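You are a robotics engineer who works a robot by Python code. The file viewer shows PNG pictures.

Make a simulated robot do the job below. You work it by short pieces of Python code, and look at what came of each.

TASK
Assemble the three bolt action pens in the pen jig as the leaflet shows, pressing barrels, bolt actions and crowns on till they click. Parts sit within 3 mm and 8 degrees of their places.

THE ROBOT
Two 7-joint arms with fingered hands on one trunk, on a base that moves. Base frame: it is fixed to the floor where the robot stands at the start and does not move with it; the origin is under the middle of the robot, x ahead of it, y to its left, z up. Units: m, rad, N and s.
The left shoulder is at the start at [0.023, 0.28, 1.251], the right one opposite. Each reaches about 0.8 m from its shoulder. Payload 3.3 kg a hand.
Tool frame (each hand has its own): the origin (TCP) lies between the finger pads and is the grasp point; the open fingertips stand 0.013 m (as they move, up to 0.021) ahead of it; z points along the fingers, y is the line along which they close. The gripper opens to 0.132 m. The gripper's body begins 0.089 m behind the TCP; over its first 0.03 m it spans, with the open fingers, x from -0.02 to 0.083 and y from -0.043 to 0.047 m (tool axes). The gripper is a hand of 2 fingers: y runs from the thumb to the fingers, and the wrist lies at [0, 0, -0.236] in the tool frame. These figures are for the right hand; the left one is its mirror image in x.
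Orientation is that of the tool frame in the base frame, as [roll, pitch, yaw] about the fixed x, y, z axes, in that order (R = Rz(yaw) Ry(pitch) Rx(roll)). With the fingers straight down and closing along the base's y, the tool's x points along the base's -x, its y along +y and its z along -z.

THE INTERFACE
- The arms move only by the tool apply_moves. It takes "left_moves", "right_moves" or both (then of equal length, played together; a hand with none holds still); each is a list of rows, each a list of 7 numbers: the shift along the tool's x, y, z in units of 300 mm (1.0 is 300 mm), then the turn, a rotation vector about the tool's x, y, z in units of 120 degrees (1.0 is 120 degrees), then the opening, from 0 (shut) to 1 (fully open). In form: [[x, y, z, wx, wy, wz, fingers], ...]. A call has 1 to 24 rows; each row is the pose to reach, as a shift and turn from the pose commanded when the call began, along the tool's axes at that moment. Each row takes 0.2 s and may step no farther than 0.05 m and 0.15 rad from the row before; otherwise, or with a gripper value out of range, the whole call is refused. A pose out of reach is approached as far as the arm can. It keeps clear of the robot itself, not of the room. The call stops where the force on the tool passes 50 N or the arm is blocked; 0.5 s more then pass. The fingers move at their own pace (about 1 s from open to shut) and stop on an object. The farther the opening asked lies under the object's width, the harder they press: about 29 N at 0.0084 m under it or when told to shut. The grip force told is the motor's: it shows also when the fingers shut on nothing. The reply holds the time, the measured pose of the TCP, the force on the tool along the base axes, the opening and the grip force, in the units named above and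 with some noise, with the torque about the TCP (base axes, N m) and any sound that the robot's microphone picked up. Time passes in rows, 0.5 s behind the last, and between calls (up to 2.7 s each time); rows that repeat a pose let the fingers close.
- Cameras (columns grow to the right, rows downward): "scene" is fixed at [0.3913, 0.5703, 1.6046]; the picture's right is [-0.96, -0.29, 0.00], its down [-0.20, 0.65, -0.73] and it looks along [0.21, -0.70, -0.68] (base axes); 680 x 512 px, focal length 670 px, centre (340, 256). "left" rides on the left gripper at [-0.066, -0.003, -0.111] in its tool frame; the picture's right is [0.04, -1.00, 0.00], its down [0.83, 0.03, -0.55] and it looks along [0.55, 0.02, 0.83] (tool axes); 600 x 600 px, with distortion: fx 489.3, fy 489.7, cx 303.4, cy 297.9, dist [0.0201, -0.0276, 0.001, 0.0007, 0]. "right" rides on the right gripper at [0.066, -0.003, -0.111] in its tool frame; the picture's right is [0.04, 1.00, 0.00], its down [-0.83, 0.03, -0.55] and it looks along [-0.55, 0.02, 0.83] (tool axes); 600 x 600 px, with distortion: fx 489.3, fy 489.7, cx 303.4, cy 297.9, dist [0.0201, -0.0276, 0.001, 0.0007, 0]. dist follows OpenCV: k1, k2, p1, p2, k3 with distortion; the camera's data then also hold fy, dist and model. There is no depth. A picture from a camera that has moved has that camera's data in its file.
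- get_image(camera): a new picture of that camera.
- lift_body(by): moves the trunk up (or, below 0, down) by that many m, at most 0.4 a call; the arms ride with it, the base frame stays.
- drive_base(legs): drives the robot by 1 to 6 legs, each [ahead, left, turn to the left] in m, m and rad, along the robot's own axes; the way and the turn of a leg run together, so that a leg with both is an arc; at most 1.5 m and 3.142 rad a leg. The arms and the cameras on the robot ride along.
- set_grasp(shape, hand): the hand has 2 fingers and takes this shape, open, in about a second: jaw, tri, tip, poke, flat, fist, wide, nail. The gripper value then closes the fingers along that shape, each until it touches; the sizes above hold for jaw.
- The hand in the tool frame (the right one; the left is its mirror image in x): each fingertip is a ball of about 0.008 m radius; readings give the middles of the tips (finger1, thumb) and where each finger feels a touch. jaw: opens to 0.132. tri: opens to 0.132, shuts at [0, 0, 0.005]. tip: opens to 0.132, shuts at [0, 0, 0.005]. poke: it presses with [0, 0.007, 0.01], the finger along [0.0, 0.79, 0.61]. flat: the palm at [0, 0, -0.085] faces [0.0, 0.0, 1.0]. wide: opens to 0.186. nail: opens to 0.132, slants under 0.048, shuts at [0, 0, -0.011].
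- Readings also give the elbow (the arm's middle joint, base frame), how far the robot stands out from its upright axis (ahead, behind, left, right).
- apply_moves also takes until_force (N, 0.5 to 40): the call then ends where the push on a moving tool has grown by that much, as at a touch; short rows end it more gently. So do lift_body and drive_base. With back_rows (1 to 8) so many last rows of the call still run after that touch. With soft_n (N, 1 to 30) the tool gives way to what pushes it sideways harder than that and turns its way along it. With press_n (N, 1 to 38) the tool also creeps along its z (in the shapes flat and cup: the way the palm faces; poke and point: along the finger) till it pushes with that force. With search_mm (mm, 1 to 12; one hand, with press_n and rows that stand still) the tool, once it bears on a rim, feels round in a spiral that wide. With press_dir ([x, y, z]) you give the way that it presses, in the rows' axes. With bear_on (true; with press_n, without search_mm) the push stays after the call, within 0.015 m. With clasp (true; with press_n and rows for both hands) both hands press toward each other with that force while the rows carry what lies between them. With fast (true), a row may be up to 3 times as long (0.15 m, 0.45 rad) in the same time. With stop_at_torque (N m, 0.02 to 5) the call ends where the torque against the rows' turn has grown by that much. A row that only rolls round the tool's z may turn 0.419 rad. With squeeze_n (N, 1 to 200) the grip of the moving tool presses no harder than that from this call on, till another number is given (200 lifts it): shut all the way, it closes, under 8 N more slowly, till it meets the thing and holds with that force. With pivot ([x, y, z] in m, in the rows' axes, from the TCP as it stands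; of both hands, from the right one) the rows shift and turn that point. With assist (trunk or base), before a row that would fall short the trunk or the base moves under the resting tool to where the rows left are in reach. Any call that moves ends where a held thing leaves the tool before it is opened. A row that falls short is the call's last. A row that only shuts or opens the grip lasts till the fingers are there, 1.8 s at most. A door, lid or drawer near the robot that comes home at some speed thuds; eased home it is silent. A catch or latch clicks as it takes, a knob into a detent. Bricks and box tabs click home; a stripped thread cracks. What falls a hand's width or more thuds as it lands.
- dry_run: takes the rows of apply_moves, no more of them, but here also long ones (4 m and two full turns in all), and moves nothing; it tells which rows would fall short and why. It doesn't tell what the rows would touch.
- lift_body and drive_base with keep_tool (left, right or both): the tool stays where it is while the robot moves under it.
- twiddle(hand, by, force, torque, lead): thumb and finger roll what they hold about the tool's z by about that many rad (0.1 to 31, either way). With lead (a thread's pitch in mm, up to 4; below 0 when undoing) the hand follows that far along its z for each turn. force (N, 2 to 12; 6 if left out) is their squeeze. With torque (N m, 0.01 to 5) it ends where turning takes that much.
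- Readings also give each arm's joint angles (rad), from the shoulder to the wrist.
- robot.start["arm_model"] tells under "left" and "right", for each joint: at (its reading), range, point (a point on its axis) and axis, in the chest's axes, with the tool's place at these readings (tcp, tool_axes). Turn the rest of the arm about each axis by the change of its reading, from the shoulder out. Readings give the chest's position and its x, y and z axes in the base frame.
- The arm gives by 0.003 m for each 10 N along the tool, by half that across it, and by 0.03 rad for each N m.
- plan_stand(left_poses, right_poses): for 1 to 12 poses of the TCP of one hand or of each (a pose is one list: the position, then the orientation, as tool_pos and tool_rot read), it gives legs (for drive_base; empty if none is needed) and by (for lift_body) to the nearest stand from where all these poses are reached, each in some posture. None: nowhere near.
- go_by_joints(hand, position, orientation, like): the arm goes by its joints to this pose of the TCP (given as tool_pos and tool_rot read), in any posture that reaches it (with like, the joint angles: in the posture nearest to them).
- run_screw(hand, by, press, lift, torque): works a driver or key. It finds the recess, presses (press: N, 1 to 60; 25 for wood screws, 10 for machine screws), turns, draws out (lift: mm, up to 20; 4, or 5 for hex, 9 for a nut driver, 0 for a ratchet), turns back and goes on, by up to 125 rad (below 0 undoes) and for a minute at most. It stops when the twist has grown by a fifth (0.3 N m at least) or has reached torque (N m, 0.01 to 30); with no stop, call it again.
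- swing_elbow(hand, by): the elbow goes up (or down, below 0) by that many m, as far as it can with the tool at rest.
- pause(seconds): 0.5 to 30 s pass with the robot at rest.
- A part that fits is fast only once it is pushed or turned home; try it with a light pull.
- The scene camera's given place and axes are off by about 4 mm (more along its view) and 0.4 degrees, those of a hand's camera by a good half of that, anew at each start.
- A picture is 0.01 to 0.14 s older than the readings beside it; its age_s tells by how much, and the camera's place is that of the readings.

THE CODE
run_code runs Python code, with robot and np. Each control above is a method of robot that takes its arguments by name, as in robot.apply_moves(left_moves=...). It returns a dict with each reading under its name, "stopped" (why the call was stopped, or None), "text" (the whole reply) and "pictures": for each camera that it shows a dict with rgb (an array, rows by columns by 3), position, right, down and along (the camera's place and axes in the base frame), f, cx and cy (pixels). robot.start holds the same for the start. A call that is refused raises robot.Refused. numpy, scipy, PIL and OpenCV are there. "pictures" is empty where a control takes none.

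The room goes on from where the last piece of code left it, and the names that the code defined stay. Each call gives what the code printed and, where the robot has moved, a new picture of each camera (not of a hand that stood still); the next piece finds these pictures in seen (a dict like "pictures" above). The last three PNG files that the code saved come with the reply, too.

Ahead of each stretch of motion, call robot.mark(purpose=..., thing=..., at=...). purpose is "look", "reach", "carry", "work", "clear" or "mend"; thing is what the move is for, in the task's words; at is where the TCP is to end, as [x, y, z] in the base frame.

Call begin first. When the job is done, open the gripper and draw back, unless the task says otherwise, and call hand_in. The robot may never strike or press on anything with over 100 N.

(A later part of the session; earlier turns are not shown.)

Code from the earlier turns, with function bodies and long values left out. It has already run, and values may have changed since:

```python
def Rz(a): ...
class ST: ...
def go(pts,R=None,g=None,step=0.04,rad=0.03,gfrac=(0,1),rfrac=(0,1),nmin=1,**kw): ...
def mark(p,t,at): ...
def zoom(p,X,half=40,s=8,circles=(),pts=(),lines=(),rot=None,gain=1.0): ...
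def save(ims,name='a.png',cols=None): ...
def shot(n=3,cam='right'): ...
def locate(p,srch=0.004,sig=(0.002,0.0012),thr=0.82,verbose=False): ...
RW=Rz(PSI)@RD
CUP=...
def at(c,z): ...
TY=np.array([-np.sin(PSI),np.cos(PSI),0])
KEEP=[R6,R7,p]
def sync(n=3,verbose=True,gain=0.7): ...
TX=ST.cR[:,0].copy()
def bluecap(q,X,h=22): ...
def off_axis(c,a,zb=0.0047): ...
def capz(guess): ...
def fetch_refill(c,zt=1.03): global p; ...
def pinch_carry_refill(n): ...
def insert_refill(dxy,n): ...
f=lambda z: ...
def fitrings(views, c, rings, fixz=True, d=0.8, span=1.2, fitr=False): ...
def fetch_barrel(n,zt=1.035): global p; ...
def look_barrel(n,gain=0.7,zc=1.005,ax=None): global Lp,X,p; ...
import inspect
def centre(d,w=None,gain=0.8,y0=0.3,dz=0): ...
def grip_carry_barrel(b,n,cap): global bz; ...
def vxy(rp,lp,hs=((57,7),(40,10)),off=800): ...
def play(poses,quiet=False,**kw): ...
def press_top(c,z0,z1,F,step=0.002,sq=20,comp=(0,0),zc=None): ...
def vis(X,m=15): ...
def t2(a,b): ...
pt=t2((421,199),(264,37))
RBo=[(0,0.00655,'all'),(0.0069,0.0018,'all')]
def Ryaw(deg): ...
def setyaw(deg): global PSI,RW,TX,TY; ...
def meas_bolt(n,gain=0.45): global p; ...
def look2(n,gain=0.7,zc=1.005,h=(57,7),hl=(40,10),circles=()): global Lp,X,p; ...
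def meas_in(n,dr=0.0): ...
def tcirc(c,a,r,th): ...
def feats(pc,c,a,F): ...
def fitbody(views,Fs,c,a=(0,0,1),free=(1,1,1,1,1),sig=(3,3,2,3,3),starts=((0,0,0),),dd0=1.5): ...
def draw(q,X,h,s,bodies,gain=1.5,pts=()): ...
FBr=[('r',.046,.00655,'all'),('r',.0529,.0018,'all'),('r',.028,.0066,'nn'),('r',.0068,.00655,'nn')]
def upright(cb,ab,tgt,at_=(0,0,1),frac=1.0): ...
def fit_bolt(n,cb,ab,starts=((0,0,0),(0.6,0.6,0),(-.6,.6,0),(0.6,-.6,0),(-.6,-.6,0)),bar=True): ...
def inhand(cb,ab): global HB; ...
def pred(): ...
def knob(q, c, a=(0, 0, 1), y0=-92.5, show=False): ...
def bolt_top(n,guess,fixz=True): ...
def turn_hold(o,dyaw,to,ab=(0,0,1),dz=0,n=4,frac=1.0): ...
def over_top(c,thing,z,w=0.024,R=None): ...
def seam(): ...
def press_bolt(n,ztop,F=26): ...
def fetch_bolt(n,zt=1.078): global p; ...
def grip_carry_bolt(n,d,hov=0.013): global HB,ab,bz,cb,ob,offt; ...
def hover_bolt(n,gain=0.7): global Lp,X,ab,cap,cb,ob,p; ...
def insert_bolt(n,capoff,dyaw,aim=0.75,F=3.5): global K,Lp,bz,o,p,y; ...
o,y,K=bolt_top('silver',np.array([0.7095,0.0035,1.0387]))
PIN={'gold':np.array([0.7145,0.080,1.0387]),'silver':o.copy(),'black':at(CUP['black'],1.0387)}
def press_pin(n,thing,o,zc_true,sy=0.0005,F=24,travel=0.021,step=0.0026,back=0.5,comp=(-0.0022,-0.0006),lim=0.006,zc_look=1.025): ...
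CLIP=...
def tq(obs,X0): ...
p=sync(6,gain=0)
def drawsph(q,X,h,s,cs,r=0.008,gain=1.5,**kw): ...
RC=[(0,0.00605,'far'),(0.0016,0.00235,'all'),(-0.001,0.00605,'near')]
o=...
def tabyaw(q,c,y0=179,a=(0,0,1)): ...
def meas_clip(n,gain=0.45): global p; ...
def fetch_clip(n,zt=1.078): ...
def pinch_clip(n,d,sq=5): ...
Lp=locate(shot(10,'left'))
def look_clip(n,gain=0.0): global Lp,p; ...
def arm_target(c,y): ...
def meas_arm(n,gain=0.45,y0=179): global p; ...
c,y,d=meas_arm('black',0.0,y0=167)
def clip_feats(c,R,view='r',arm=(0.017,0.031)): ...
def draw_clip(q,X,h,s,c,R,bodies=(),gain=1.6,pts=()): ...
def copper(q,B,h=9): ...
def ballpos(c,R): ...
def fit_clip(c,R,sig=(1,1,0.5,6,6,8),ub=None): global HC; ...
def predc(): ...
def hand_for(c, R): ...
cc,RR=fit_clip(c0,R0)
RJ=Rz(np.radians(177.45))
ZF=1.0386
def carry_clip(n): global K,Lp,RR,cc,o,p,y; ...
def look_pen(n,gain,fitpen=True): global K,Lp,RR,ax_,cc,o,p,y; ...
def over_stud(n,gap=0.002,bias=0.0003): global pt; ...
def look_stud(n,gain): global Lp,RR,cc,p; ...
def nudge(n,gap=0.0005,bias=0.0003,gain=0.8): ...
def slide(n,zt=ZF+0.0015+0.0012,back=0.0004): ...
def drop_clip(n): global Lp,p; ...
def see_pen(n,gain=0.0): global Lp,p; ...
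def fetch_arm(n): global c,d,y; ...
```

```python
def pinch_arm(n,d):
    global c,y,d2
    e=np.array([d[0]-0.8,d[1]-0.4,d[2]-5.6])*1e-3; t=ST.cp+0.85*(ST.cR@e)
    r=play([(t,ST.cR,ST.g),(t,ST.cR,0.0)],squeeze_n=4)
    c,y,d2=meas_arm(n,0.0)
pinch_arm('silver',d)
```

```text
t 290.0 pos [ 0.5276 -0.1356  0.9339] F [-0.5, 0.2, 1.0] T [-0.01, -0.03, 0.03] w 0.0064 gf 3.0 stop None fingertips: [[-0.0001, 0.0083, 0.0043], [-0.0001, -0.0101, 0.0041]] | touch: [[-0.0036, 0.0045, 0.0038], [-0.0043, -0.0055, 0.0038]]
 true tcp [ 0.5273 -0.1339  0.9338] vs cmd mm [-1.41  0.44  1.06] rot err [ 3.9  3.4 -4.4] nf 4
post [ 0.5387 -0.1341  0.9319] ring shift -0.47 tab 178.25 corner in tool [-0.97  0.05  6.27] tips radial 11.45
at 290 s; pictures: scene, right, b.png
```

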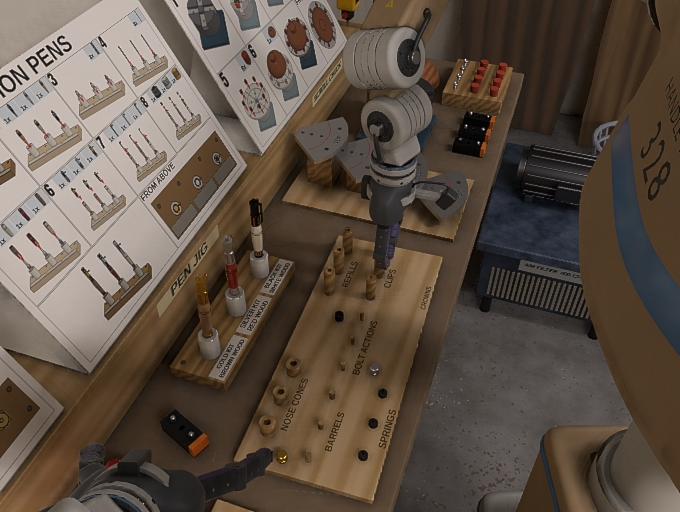

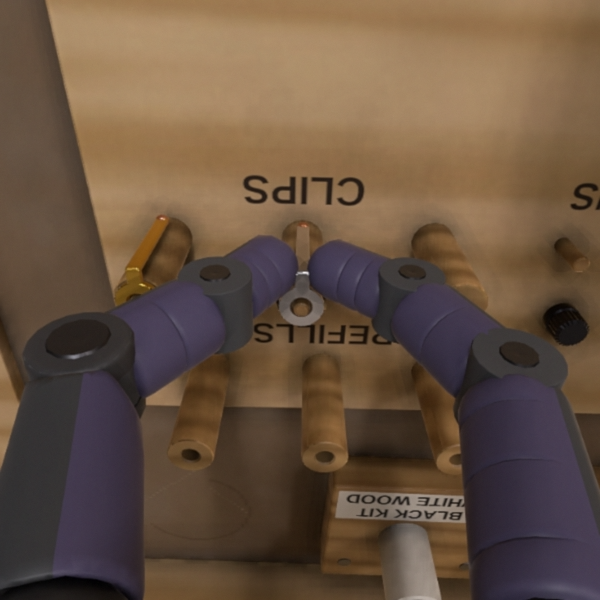

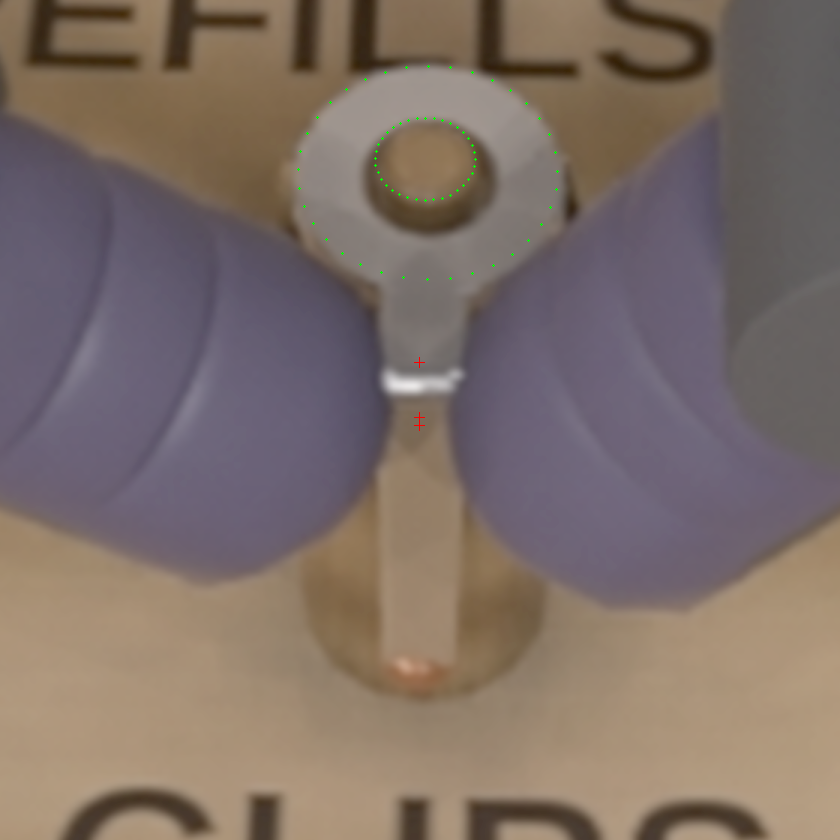

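```python
def lift_clip(n):
    global cc,RR,p,Lp
    c0=ST.cp.copy(); zc0=ST.tp[2]-0.9319; mark('carry',n+' clip',at(CUP[n]-[0.011,0,0],1.042))
    r=play([(c0+[0,0,z]+0.0008*TX*min(1,z/0.006),ST.cR,0) for z in (0.001,0.0022,0.0036,0.0052,0.007,0.009)],squeeze_n=3)
    p=sync(4,gain=0.3); Lp=locate(shot(4,'left'))
    R0=Rz(np.radians(y)); cc,RR=fit_clip(ST.tp-R0[:,0]*0.0109-[0,0,zc0-0.0008],R0)
    save([draw_clip(p,cc+RR[:,0]*.008-[0,0,.008],70,6,cc,RR)],'b.png')
    t=r.get('right_touch',[]); return len(t)==2 and abs(np.mean([q[0] for q in t]))<0.0013 and RR[2,2]>0.98
PIN['silver']=np.array([0.7089,0.0069,ZF])
if lift_clip('silver'): carry_clip('silver')
```

```text
t 292.0 pos [ 0.5279 -0.1347  0.9426] F [-0.1, 0.9, -0.1] T [-0.03, -0.01, -0.03] w 0.0053 gf 3.2 stop None fingertips: [[-0.0001, 0.0083, 0.0043], [-0.0001, -0.0101, 0.0041]] | touch: [[-0.0008, 0.001, 0.0046], [-0.0003, -0.0037, 0.0044]]
 true tcp [ 0.5266 -0.1337  0.943 ] vs cmd mm [-1.36  0.56  1.31] rot err [ 2.3  2.3 -6.3] nf 4
clip [ 0.5374 -0.134   0.9421] yaw -179.1 up [-0.006  0.028  1.   ] score 22.4 pinch in tool [-0.72 -0.54  5.42]
t 295.6 pos [0.6756 0.0075 1.0515] F [-0.4, 1.2, -1.0] T [0.01, 0.02, 0.0] w 0.0047 gf 2.7 stop None fingertips: [[0.0002, 0.0069, 0.0043], [-0.0001, -0.0101, 0.0041]] | touch: [[0.0008, 0.0007, 0.0041], [0.0004, -0.0031, 0.0042]]
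 true tcp [0.6758 0.0083 1.0523] vs cmd mm [ 2.67 -0.64 -0.79] rot err [3.5 4.5 1.1] nf 10
clip [0.6864 0.0074 1.0511] yaw -175.1 up [-0.093  0.048  0.994] score 17.5 pinch in tool [-1.2  -2.03  6.37]
bolt top [0.7114 0.009  1.0386] off axis [-0.68  8.69] knob -84.75
at 296 s; pictures: scene, right, b.png, a.png
```

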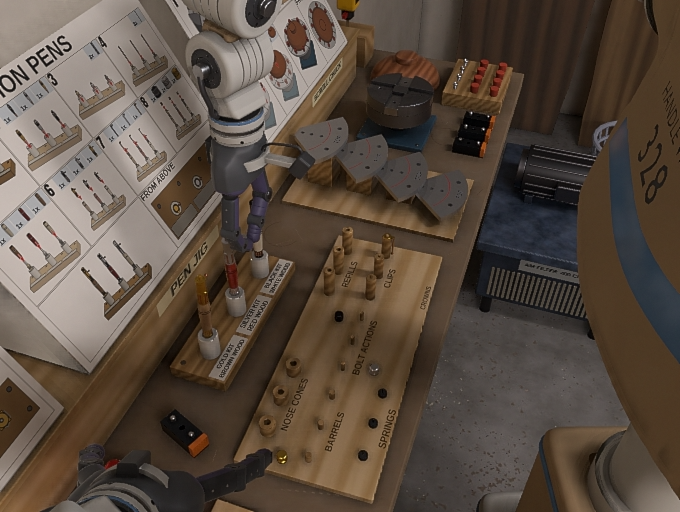

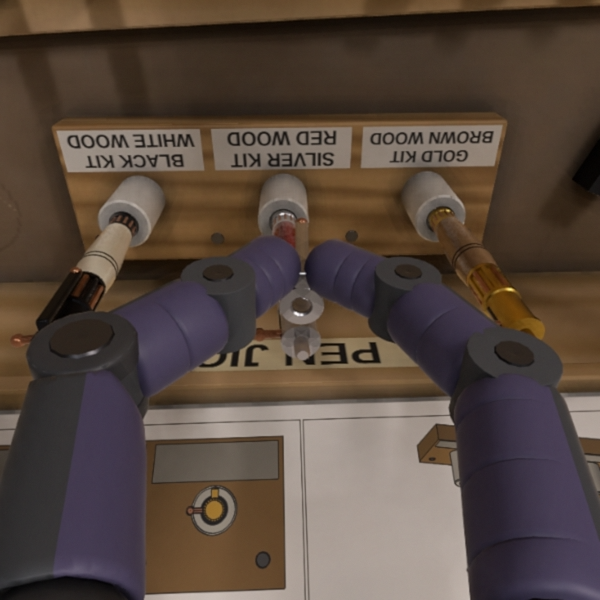

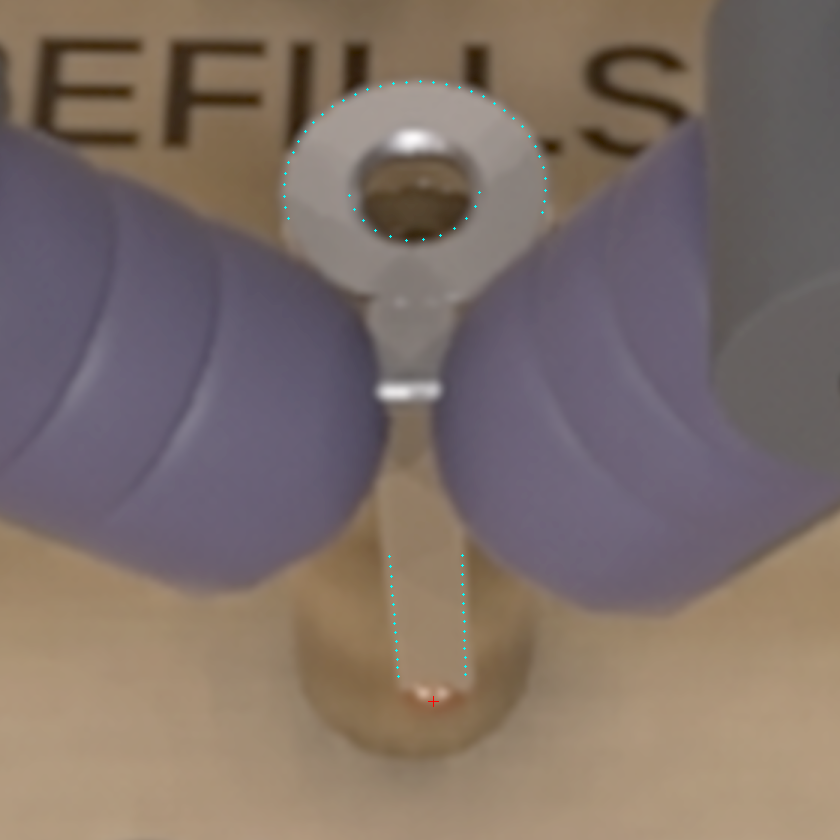

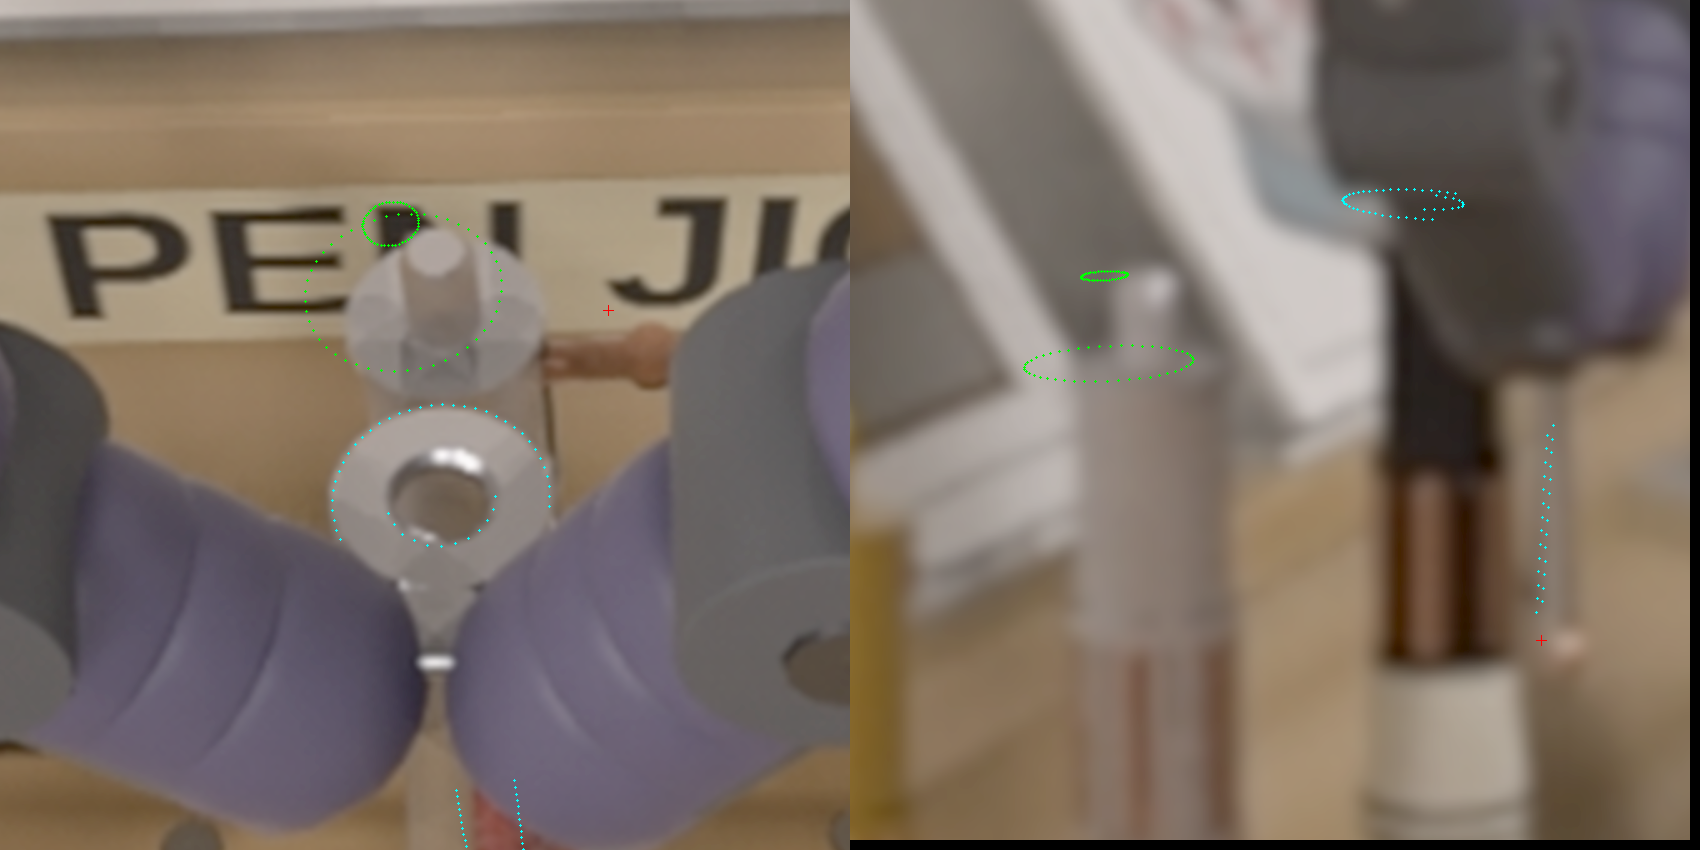

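```python
UB=np.array([302.0,219.5])
_fit_clip=fit_clip
def fit_clip(c,R,sig=(1,1,0.5,6,6,8),ub=None):
    return _fit_clip(c,R,sig,UB if ub is None and UB is not None else ub)
def refit_pen(n,guess,span=0.5):
    global o,ax_,y,K
    o=fitrings([p],at(guess,ZF),RBo,span=span)[0]; ax_=(o-at(CUP[n],0.918)); ax_/=np.linalg.norm(ax_); y,K=knob(p,o,ax_); PIN[n]=o
    print('bolt top',o,'off axis',((o-CUP[n])[:2]*1e3).round(2),'knob',y)
    Xm=(o+cc)/2; B=[(o-ax_*0.046,ax_,FBr[:2])]
    save([draw_clip(p,Xm-[0,0,0.004],85,5,cc,RR,B,pts=[K]),draw_clip(Lp,Xm-[0,0,.01],35,12,cc,RR,B)])
cc,RR=fit_clip(np.array([0.6864,0.0075,1.0514]),RJ)
refit_pen('silver',(0.7089,0.0066))
save([draw_clip(p,ballpos(cc,RR),40,10,cc,RR)],'b.png')
```

```text
clip [0.6866 0.0073 1.0514] yaw 177.4 up [ 0.019 -0.039  0.999] score 20.3 pinch in tool [-0.61 -0.41  4.98]
bolt top [0.7089 0.0067 1.0386] off axis [-3.18  6.42] knob -91.0
at 296 s; pictures: a.png, b.png
```

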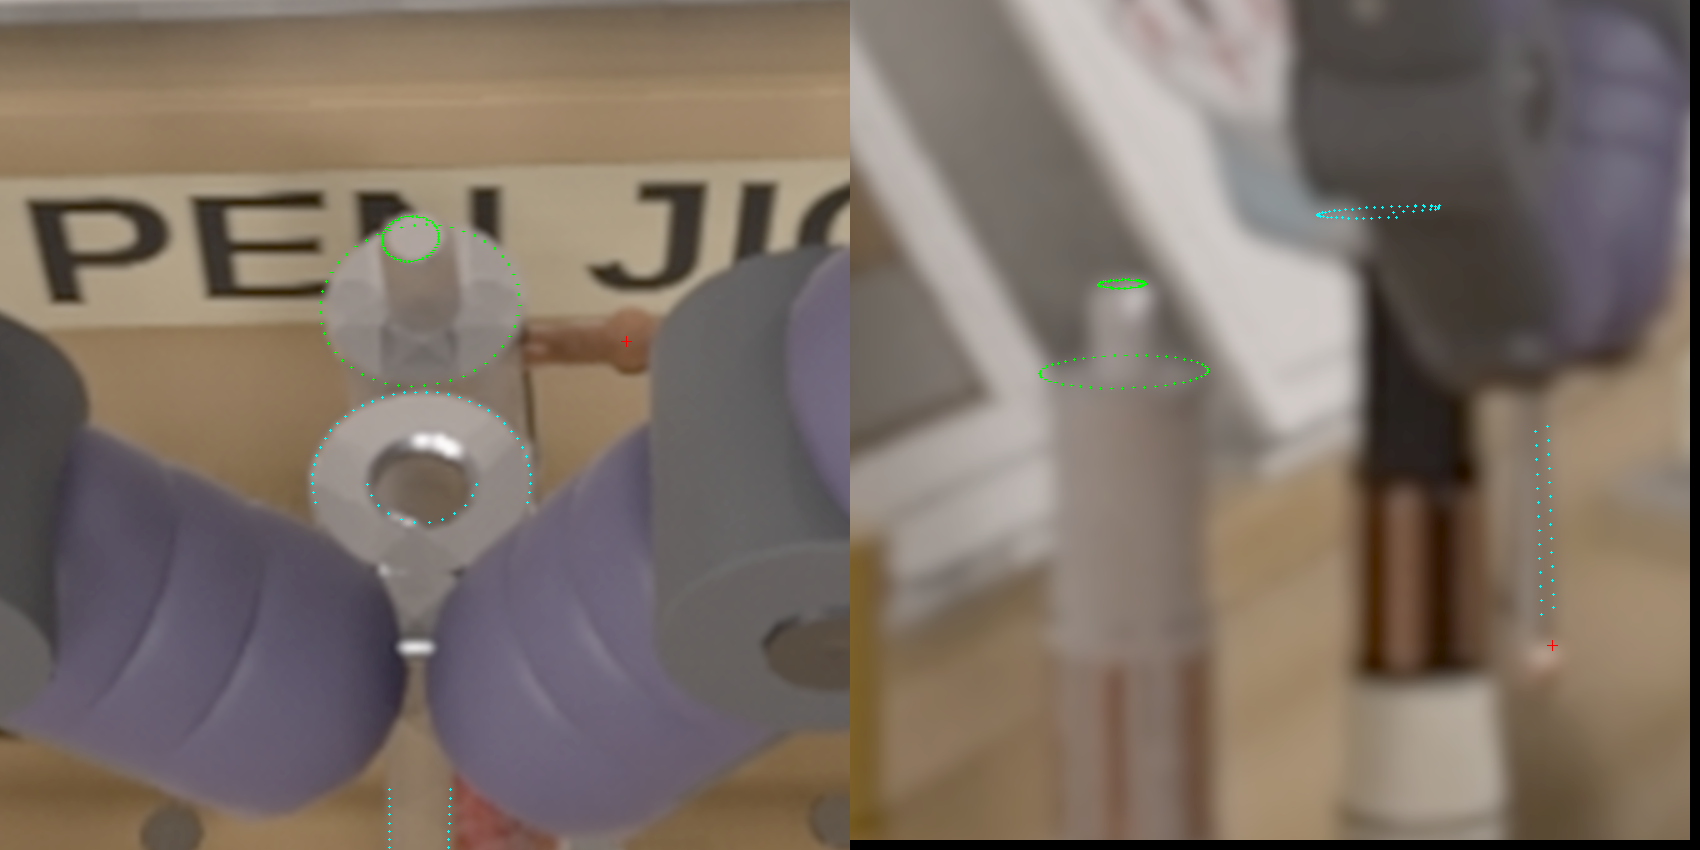

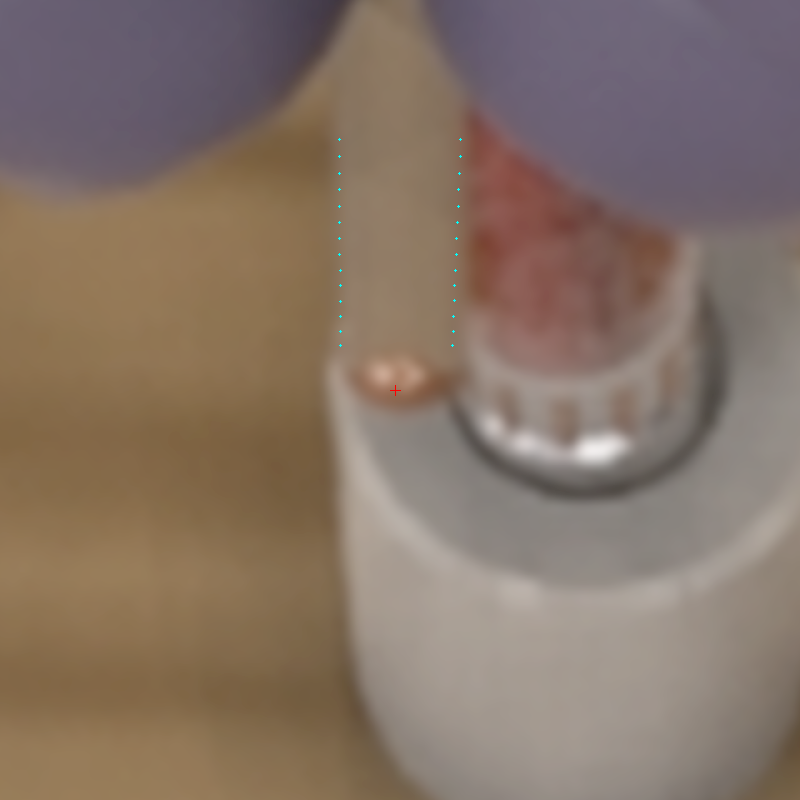

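```python
over_stud('silver',gap=0.002,bias=0.0012)
```

```text
t 297.1 pos [0.6948 0.0067 1.0479] F [-1.7, 0.0, 0.2] T [0.0, 0.04, 0.0] w 0.0047 gf 3.1 stop None fingertips: [[0.0002, 0.0069, 0.0043], [-0.0001, -0.0101, 0.0041]] | touch: [[0.0005, 0.0008, 0.0037], [-0.0003, -0.0033, 0.0039]]
 true tcp [0.6967 0.0062 1.0491] vs cmd mm [-0.02 -1.84 -0.73] rot err [3.6 7.5 0.5] nf 11
clip [0.7075 0.0053 1.0484] yaw 178.4 up [ 0.022 -0.041  0.999] score 18.2 pinch in tool [-0.62 -0.53  4.83]
ring - stud top mm [-1.22 -1.76  2.88]
at 297 s; pictures: scene, right, a.png
```

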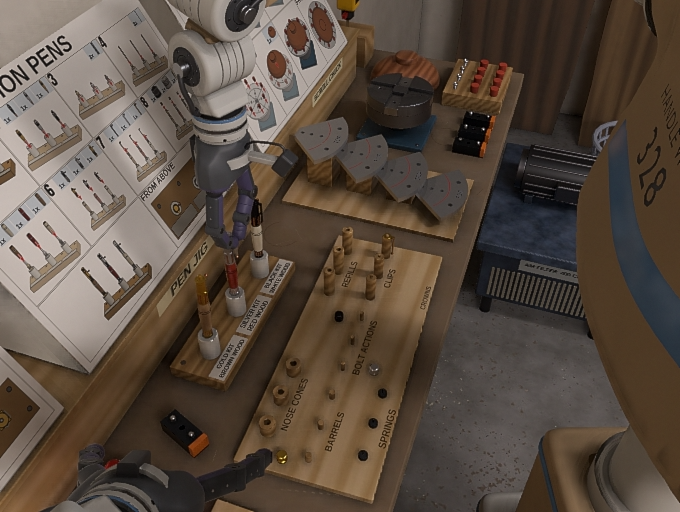

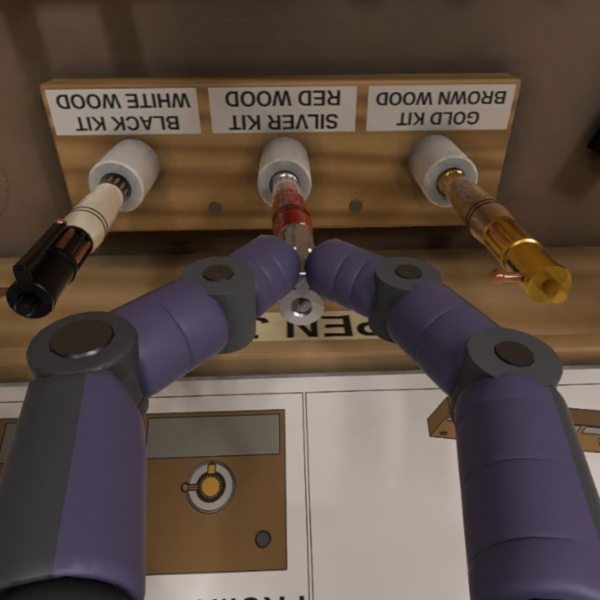

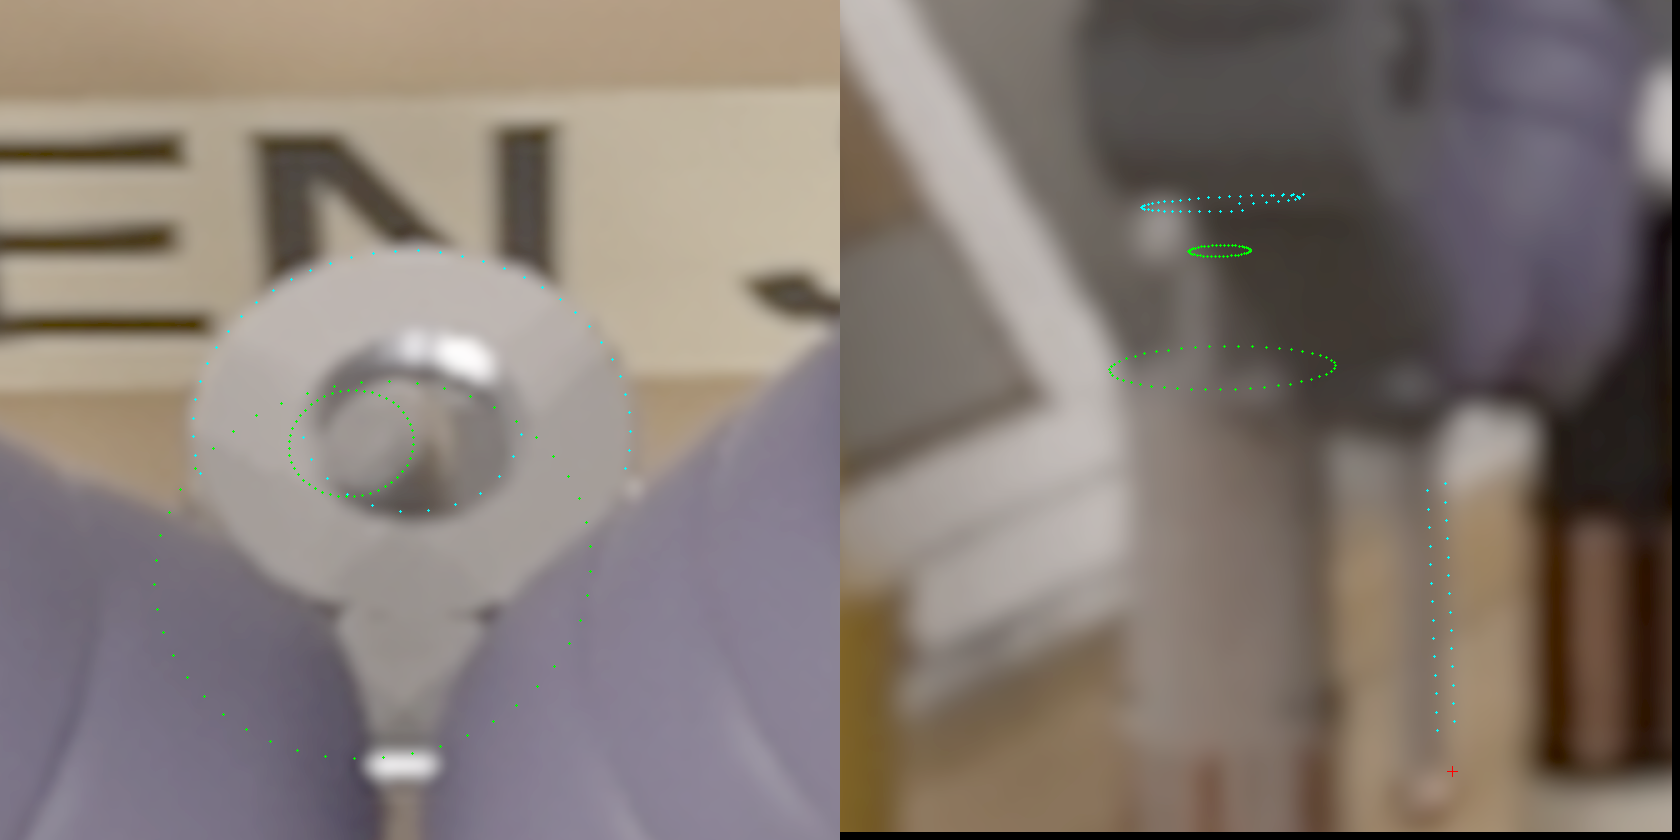

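```python
nudge('silver',gap=0.0013,bias=0.0009)
```

```text
t 297.7 pos [0.696  0.008  1.0484] F [1.0, 0.4, 0.0] T [-0.01, -0.04, 0.01] w 0.0047 gf 3.0 stop None fingertips: [[0.0002, 0.0069, 0.0043], [-0.0001, -0.0101, 0.0041]] | touch: [[0.0006, 0.0009, 0.0038], [0.0005, -0.0028, 0.0039]]
 true tcp [0.6972 0.0087 1.0488] vs cmd mm [ 0.25  0.03 -0.63] rot err [3.3 6.4 1.3] nf 11
clip [0.7079 0.0077 1.0482] yaw 177.6 up [ 0.017 -0.042  0.999] score 21.5 pinch in tool [-0.54 -0.53  4.72]
ring - stud top mm [-0.81  0.58  2.73]
at 298 s; pictures: scene, a.png
```

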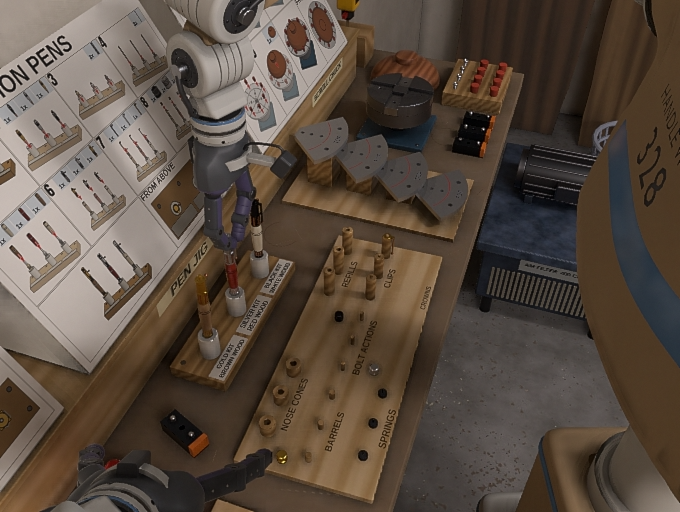

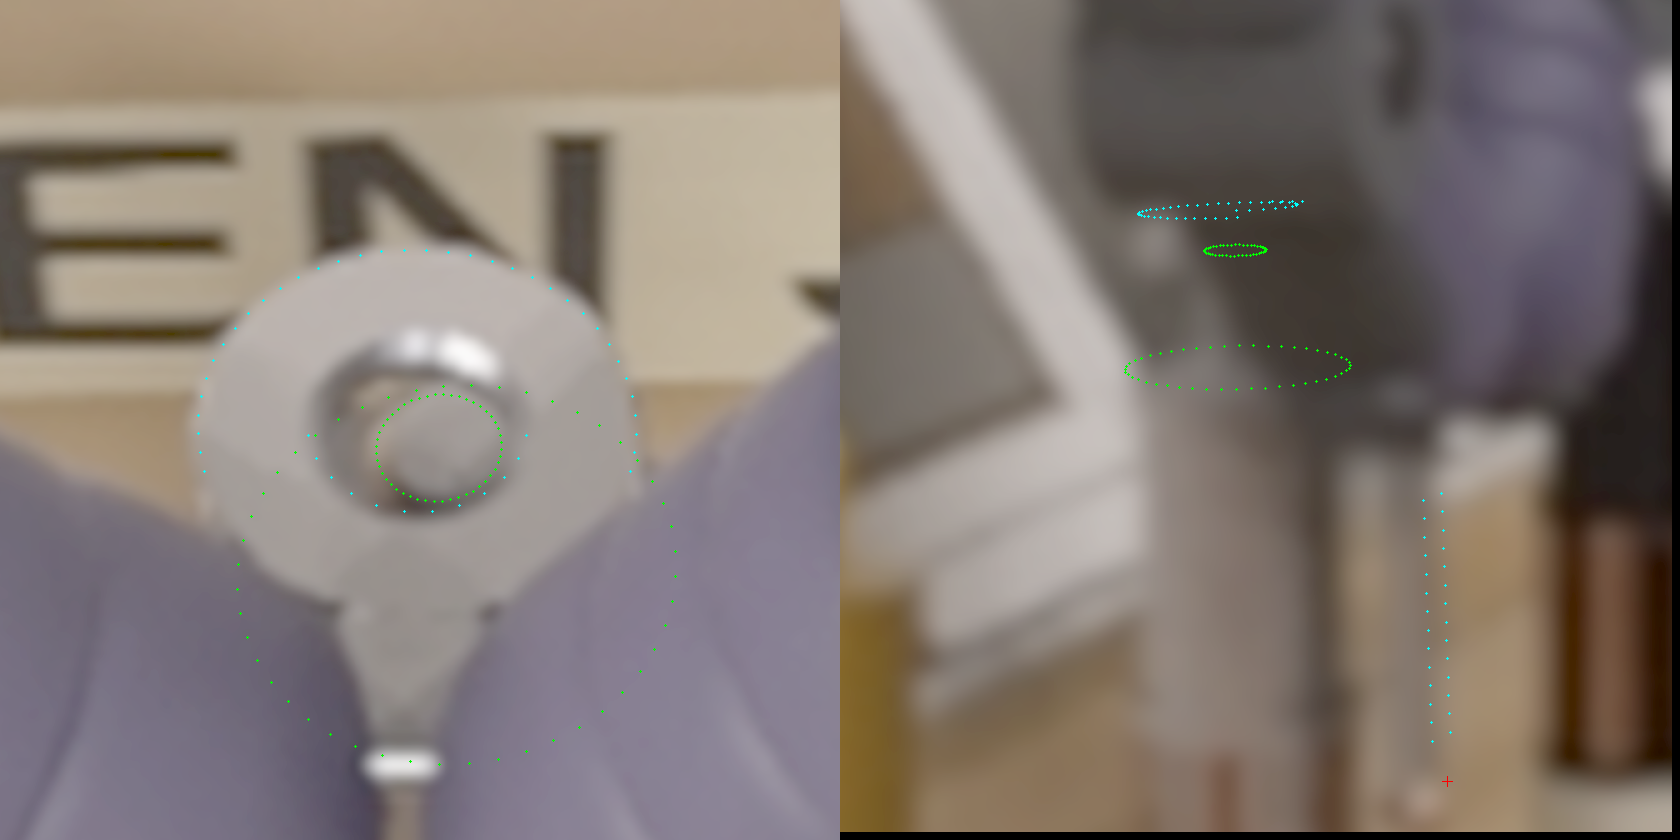

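```python
slide('silver',zt=ZF+0.0033,back=0.0009)
```

```text
t 299.1 pos [0.6966 0.0067 1.0411] F [0.4, -0.3, 0.2] T [0.02, 0.03, -0.01] w 0.0047 gf 3.1 stop None fingertips: [[0.0002, 0.0069, 0.0043], [-0.0001, -0.0101, 0.0041]] | touch: [[0.0, 0.0011, 0.0034], [-0.0002, -0.0025, 0.0033]]
 true tcp [0.6977 0.0077 1.0417] vs cmd mm [ 0.68 -0.62 -1.14] rot err [2.6 5.  0.5] nf 10
clip [0.7092 0.0067 1.0414] yaw 177.6 up [ 0.054 -0.039  0.998] score 15.0 pinch in tool [-1.22 -0.45  4.13]
ring - stud top mm [ 0.49 -0.37 -4.09]
at 299 s; pictures: scene, right, a.png
```

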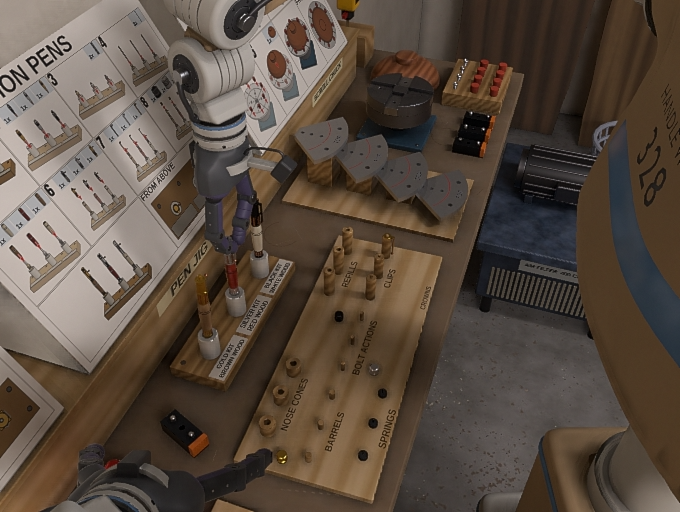

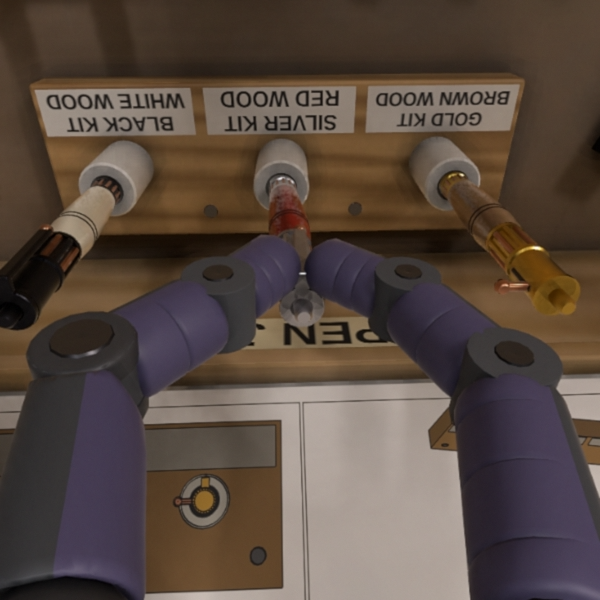

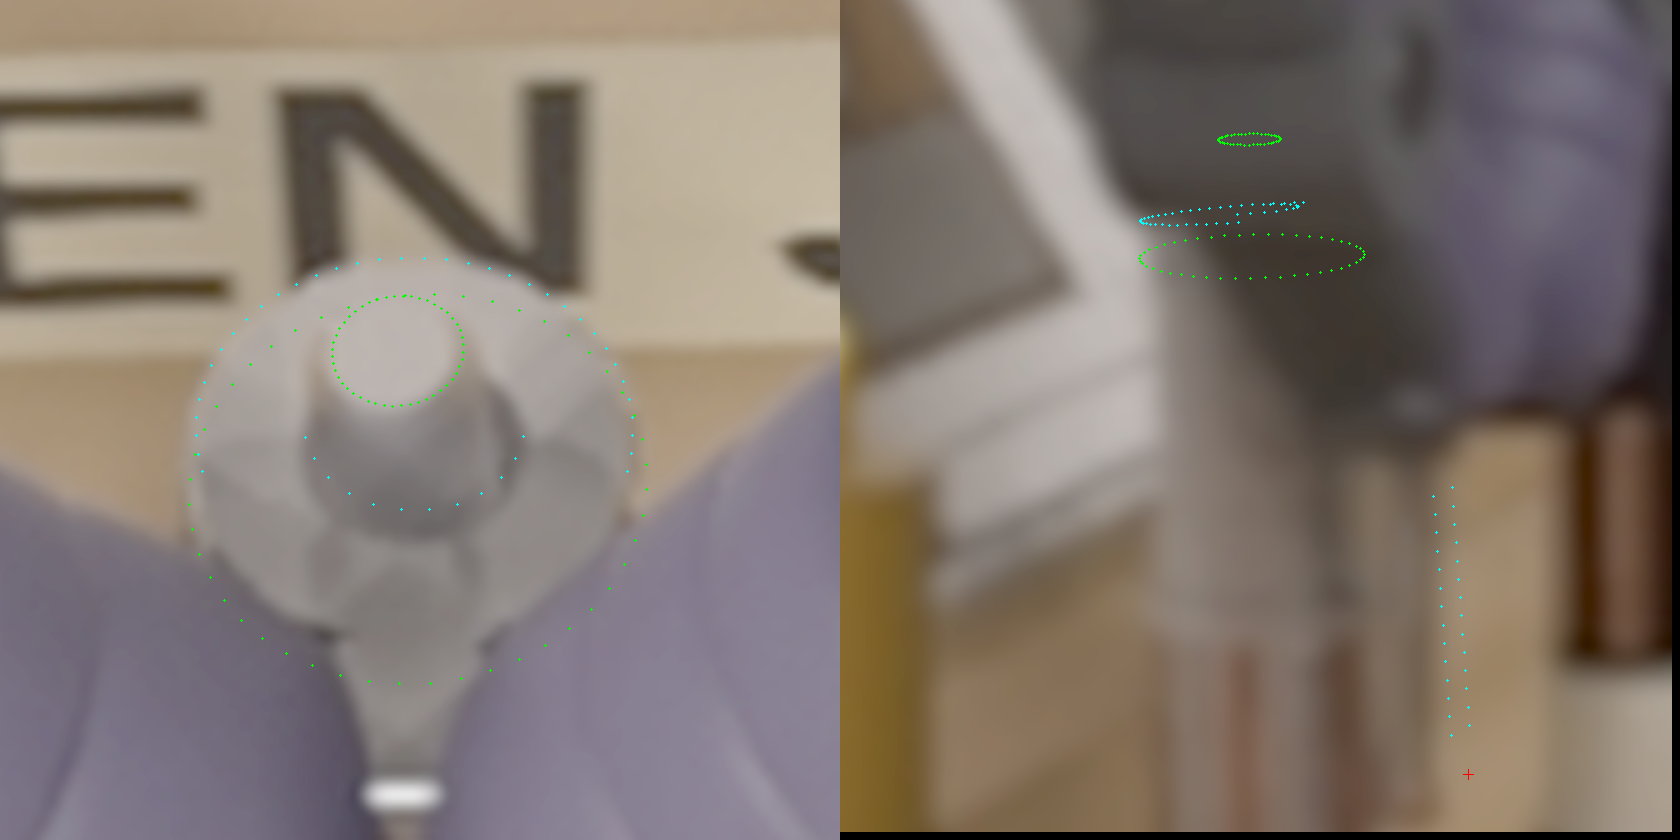

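```python
cc[2]=ZF+0.0021
src=inspect.getsource(see_pen).replace('span=1.5','span=0.7'); exec(src)
drop_clip('silver')
og=fitrings([p],at(PIN['gold'],ZF),RBo,span=1.5)[0]; print(og,(og-CUP['gold'])*1e3,knob(p,og)[0])
save([zoom(p,og,50,7,circles=[(og,.00655),(og+[0,0,.0069],.0018)],gain=1.5)],'b.png')
```

```text
t 300.8 pos [0.6759 0.0083 1.0554] F [-0.9, 0.3, 0.3] T [0.01, -0.02, 0.0] w 0.0157 gf 0.0 stop None fingertips: [[0.0003, 0.0163, 0.005], [0.0001, -0.0163, 0.0053]]
 true tcp [0.678  0.0089 1.0557] vs cmd mm [ 0.81 -0.2   1.17] rot err [3.  3.8 0.5] nf 14
pen top [0.7107 0.0068 1.0386] off axis [-1.38  6.53] clip yaw 174.5 knob -72.75
[0.7176 0.0803 1.0386] [  2.0445   0.0537 102.1   ] -109.0
at 301 s; pictures: scene, right, a.png, b.png
```

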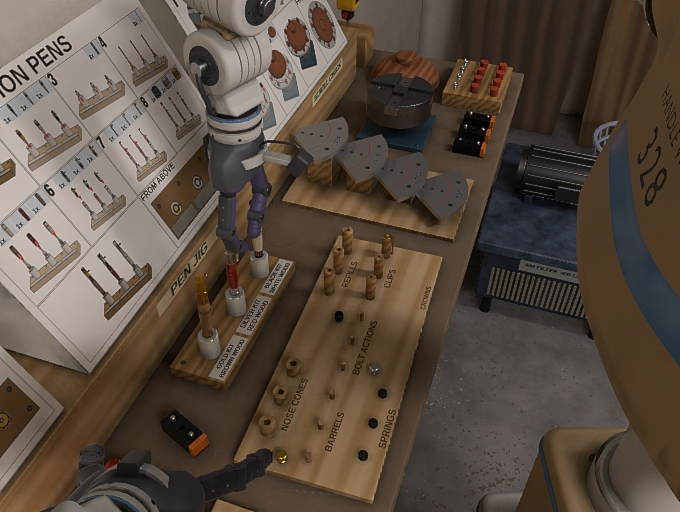

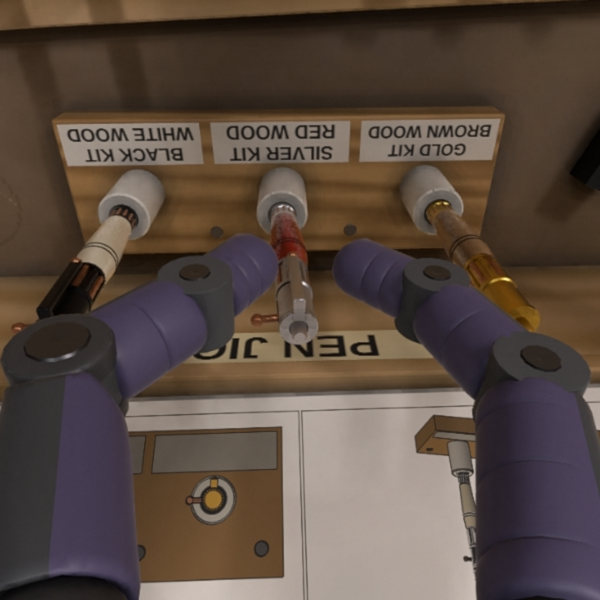

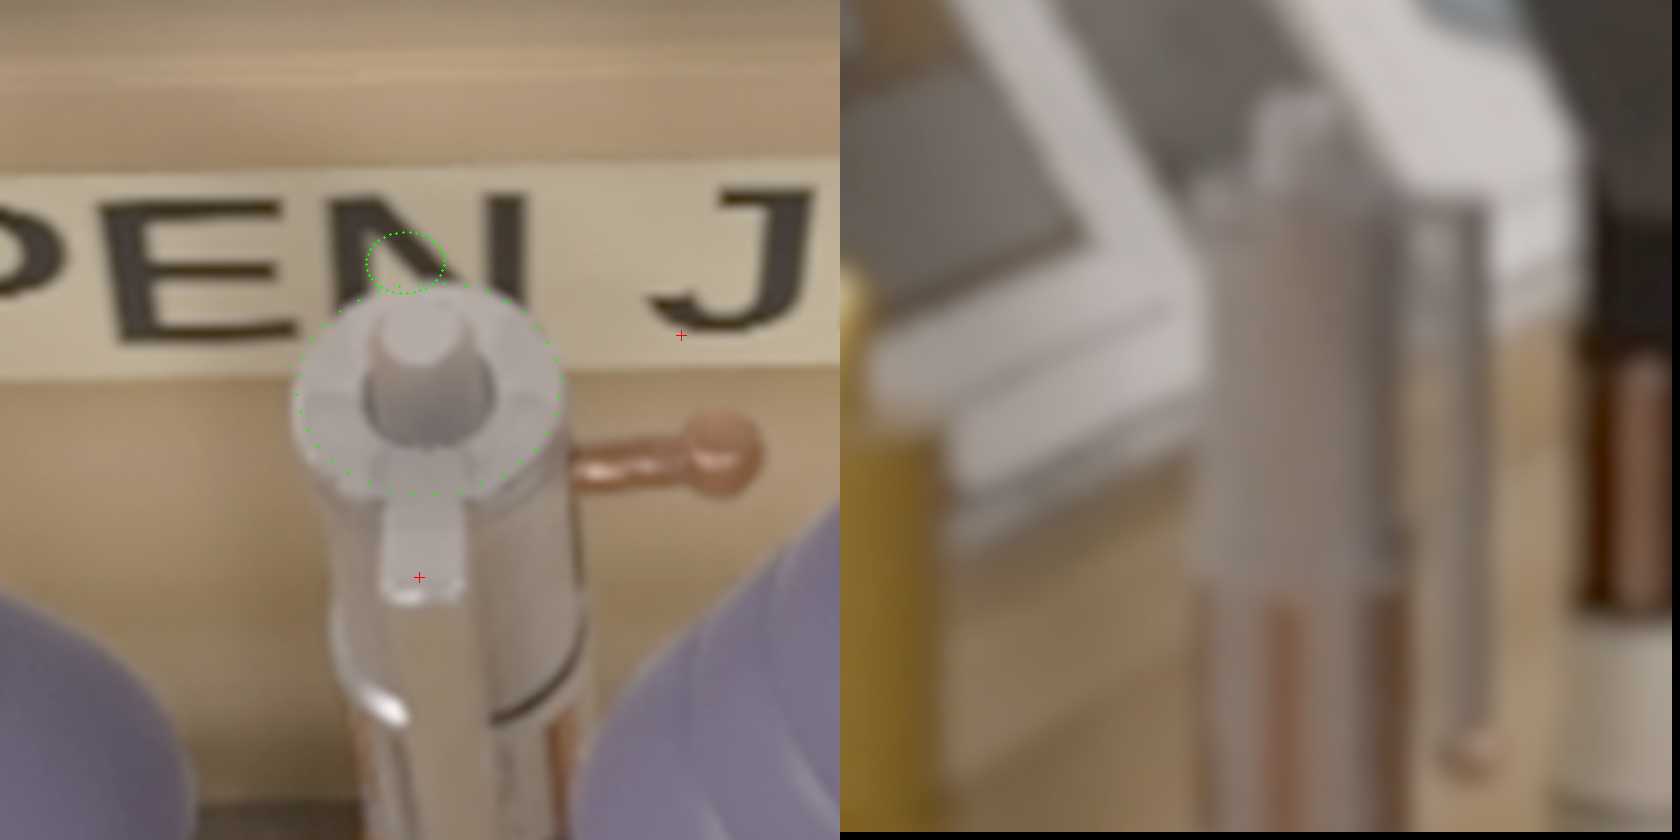

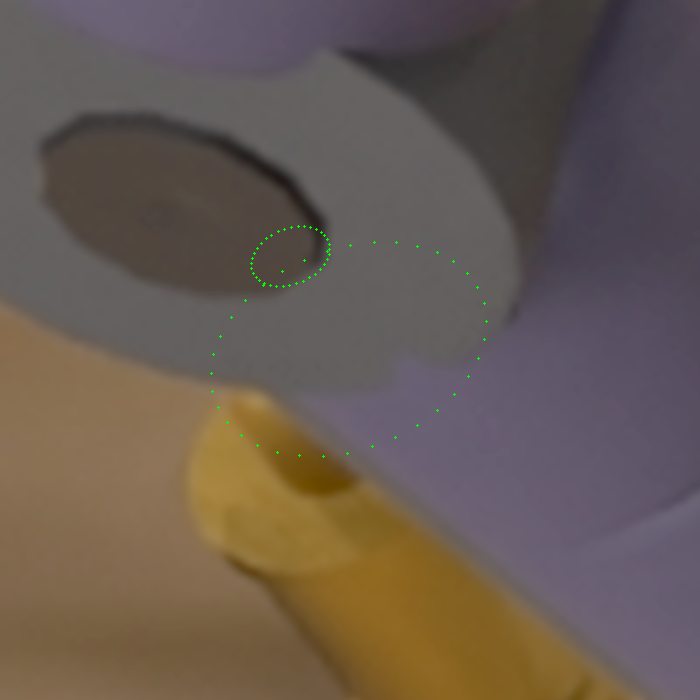

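```python
PIN['silver']=np.array([0.7078,0.0059,ZF]); PIN['gold']=np.array([0.7112,0.0815,ZF]); UB=None
src=inspect.getsource(fetch_arm).replace("g=0.009/0.132","g=0.012/0.132"); exec(src)
fetch_arm('gold')
```

```text
t 303.7 pos [ 0.5256 -0.1794  0.9518] F [0.6, 0.3, 0.9] T [-0.01, -0.01, 0.0] w 0.0122 gf 0.1 stop None fingertips: [[0.0001, 0.0128, 0.0059], [0.0007, -0.0138, 0.0034]]
 true tcp [ 0.5237 -0.1783  0.9524] vs cmd mm [-4.    2.    0.39] rot err [ 5.3  5.6 -6.8] nf 4
post [ 0.5378 -0.1802  0.9319] ring shift 0.0 tab 179.75 corner in tool [-3.19 -1.47 24.89] tips radial 14.12
t 304.8 pos [ 0.5285 -0.1783  0.9331] F [0.3, 0.2, -0.4] T [0.05, -0.02, -0.01] w 0.0122 gf 0.1 stop None fingertips: [[0.0001, 0.0128, 0.0059], [0.0007, -0.0138, 0.0034]]
 true tcp [ 0.5268 -0.1795  0.9335] vs cmd mm [-0.91  1.01  0.65] rot err [ 4.7  9.1 -7.7] nf 4
post [ 0.538  -0.1803  0.9319] ring shift 0.09 tab 179.0 corner in tool [-0.18 -0.32  5.95] tips radial 11.22
at 305 s; pictures: scene, right, b.png
```

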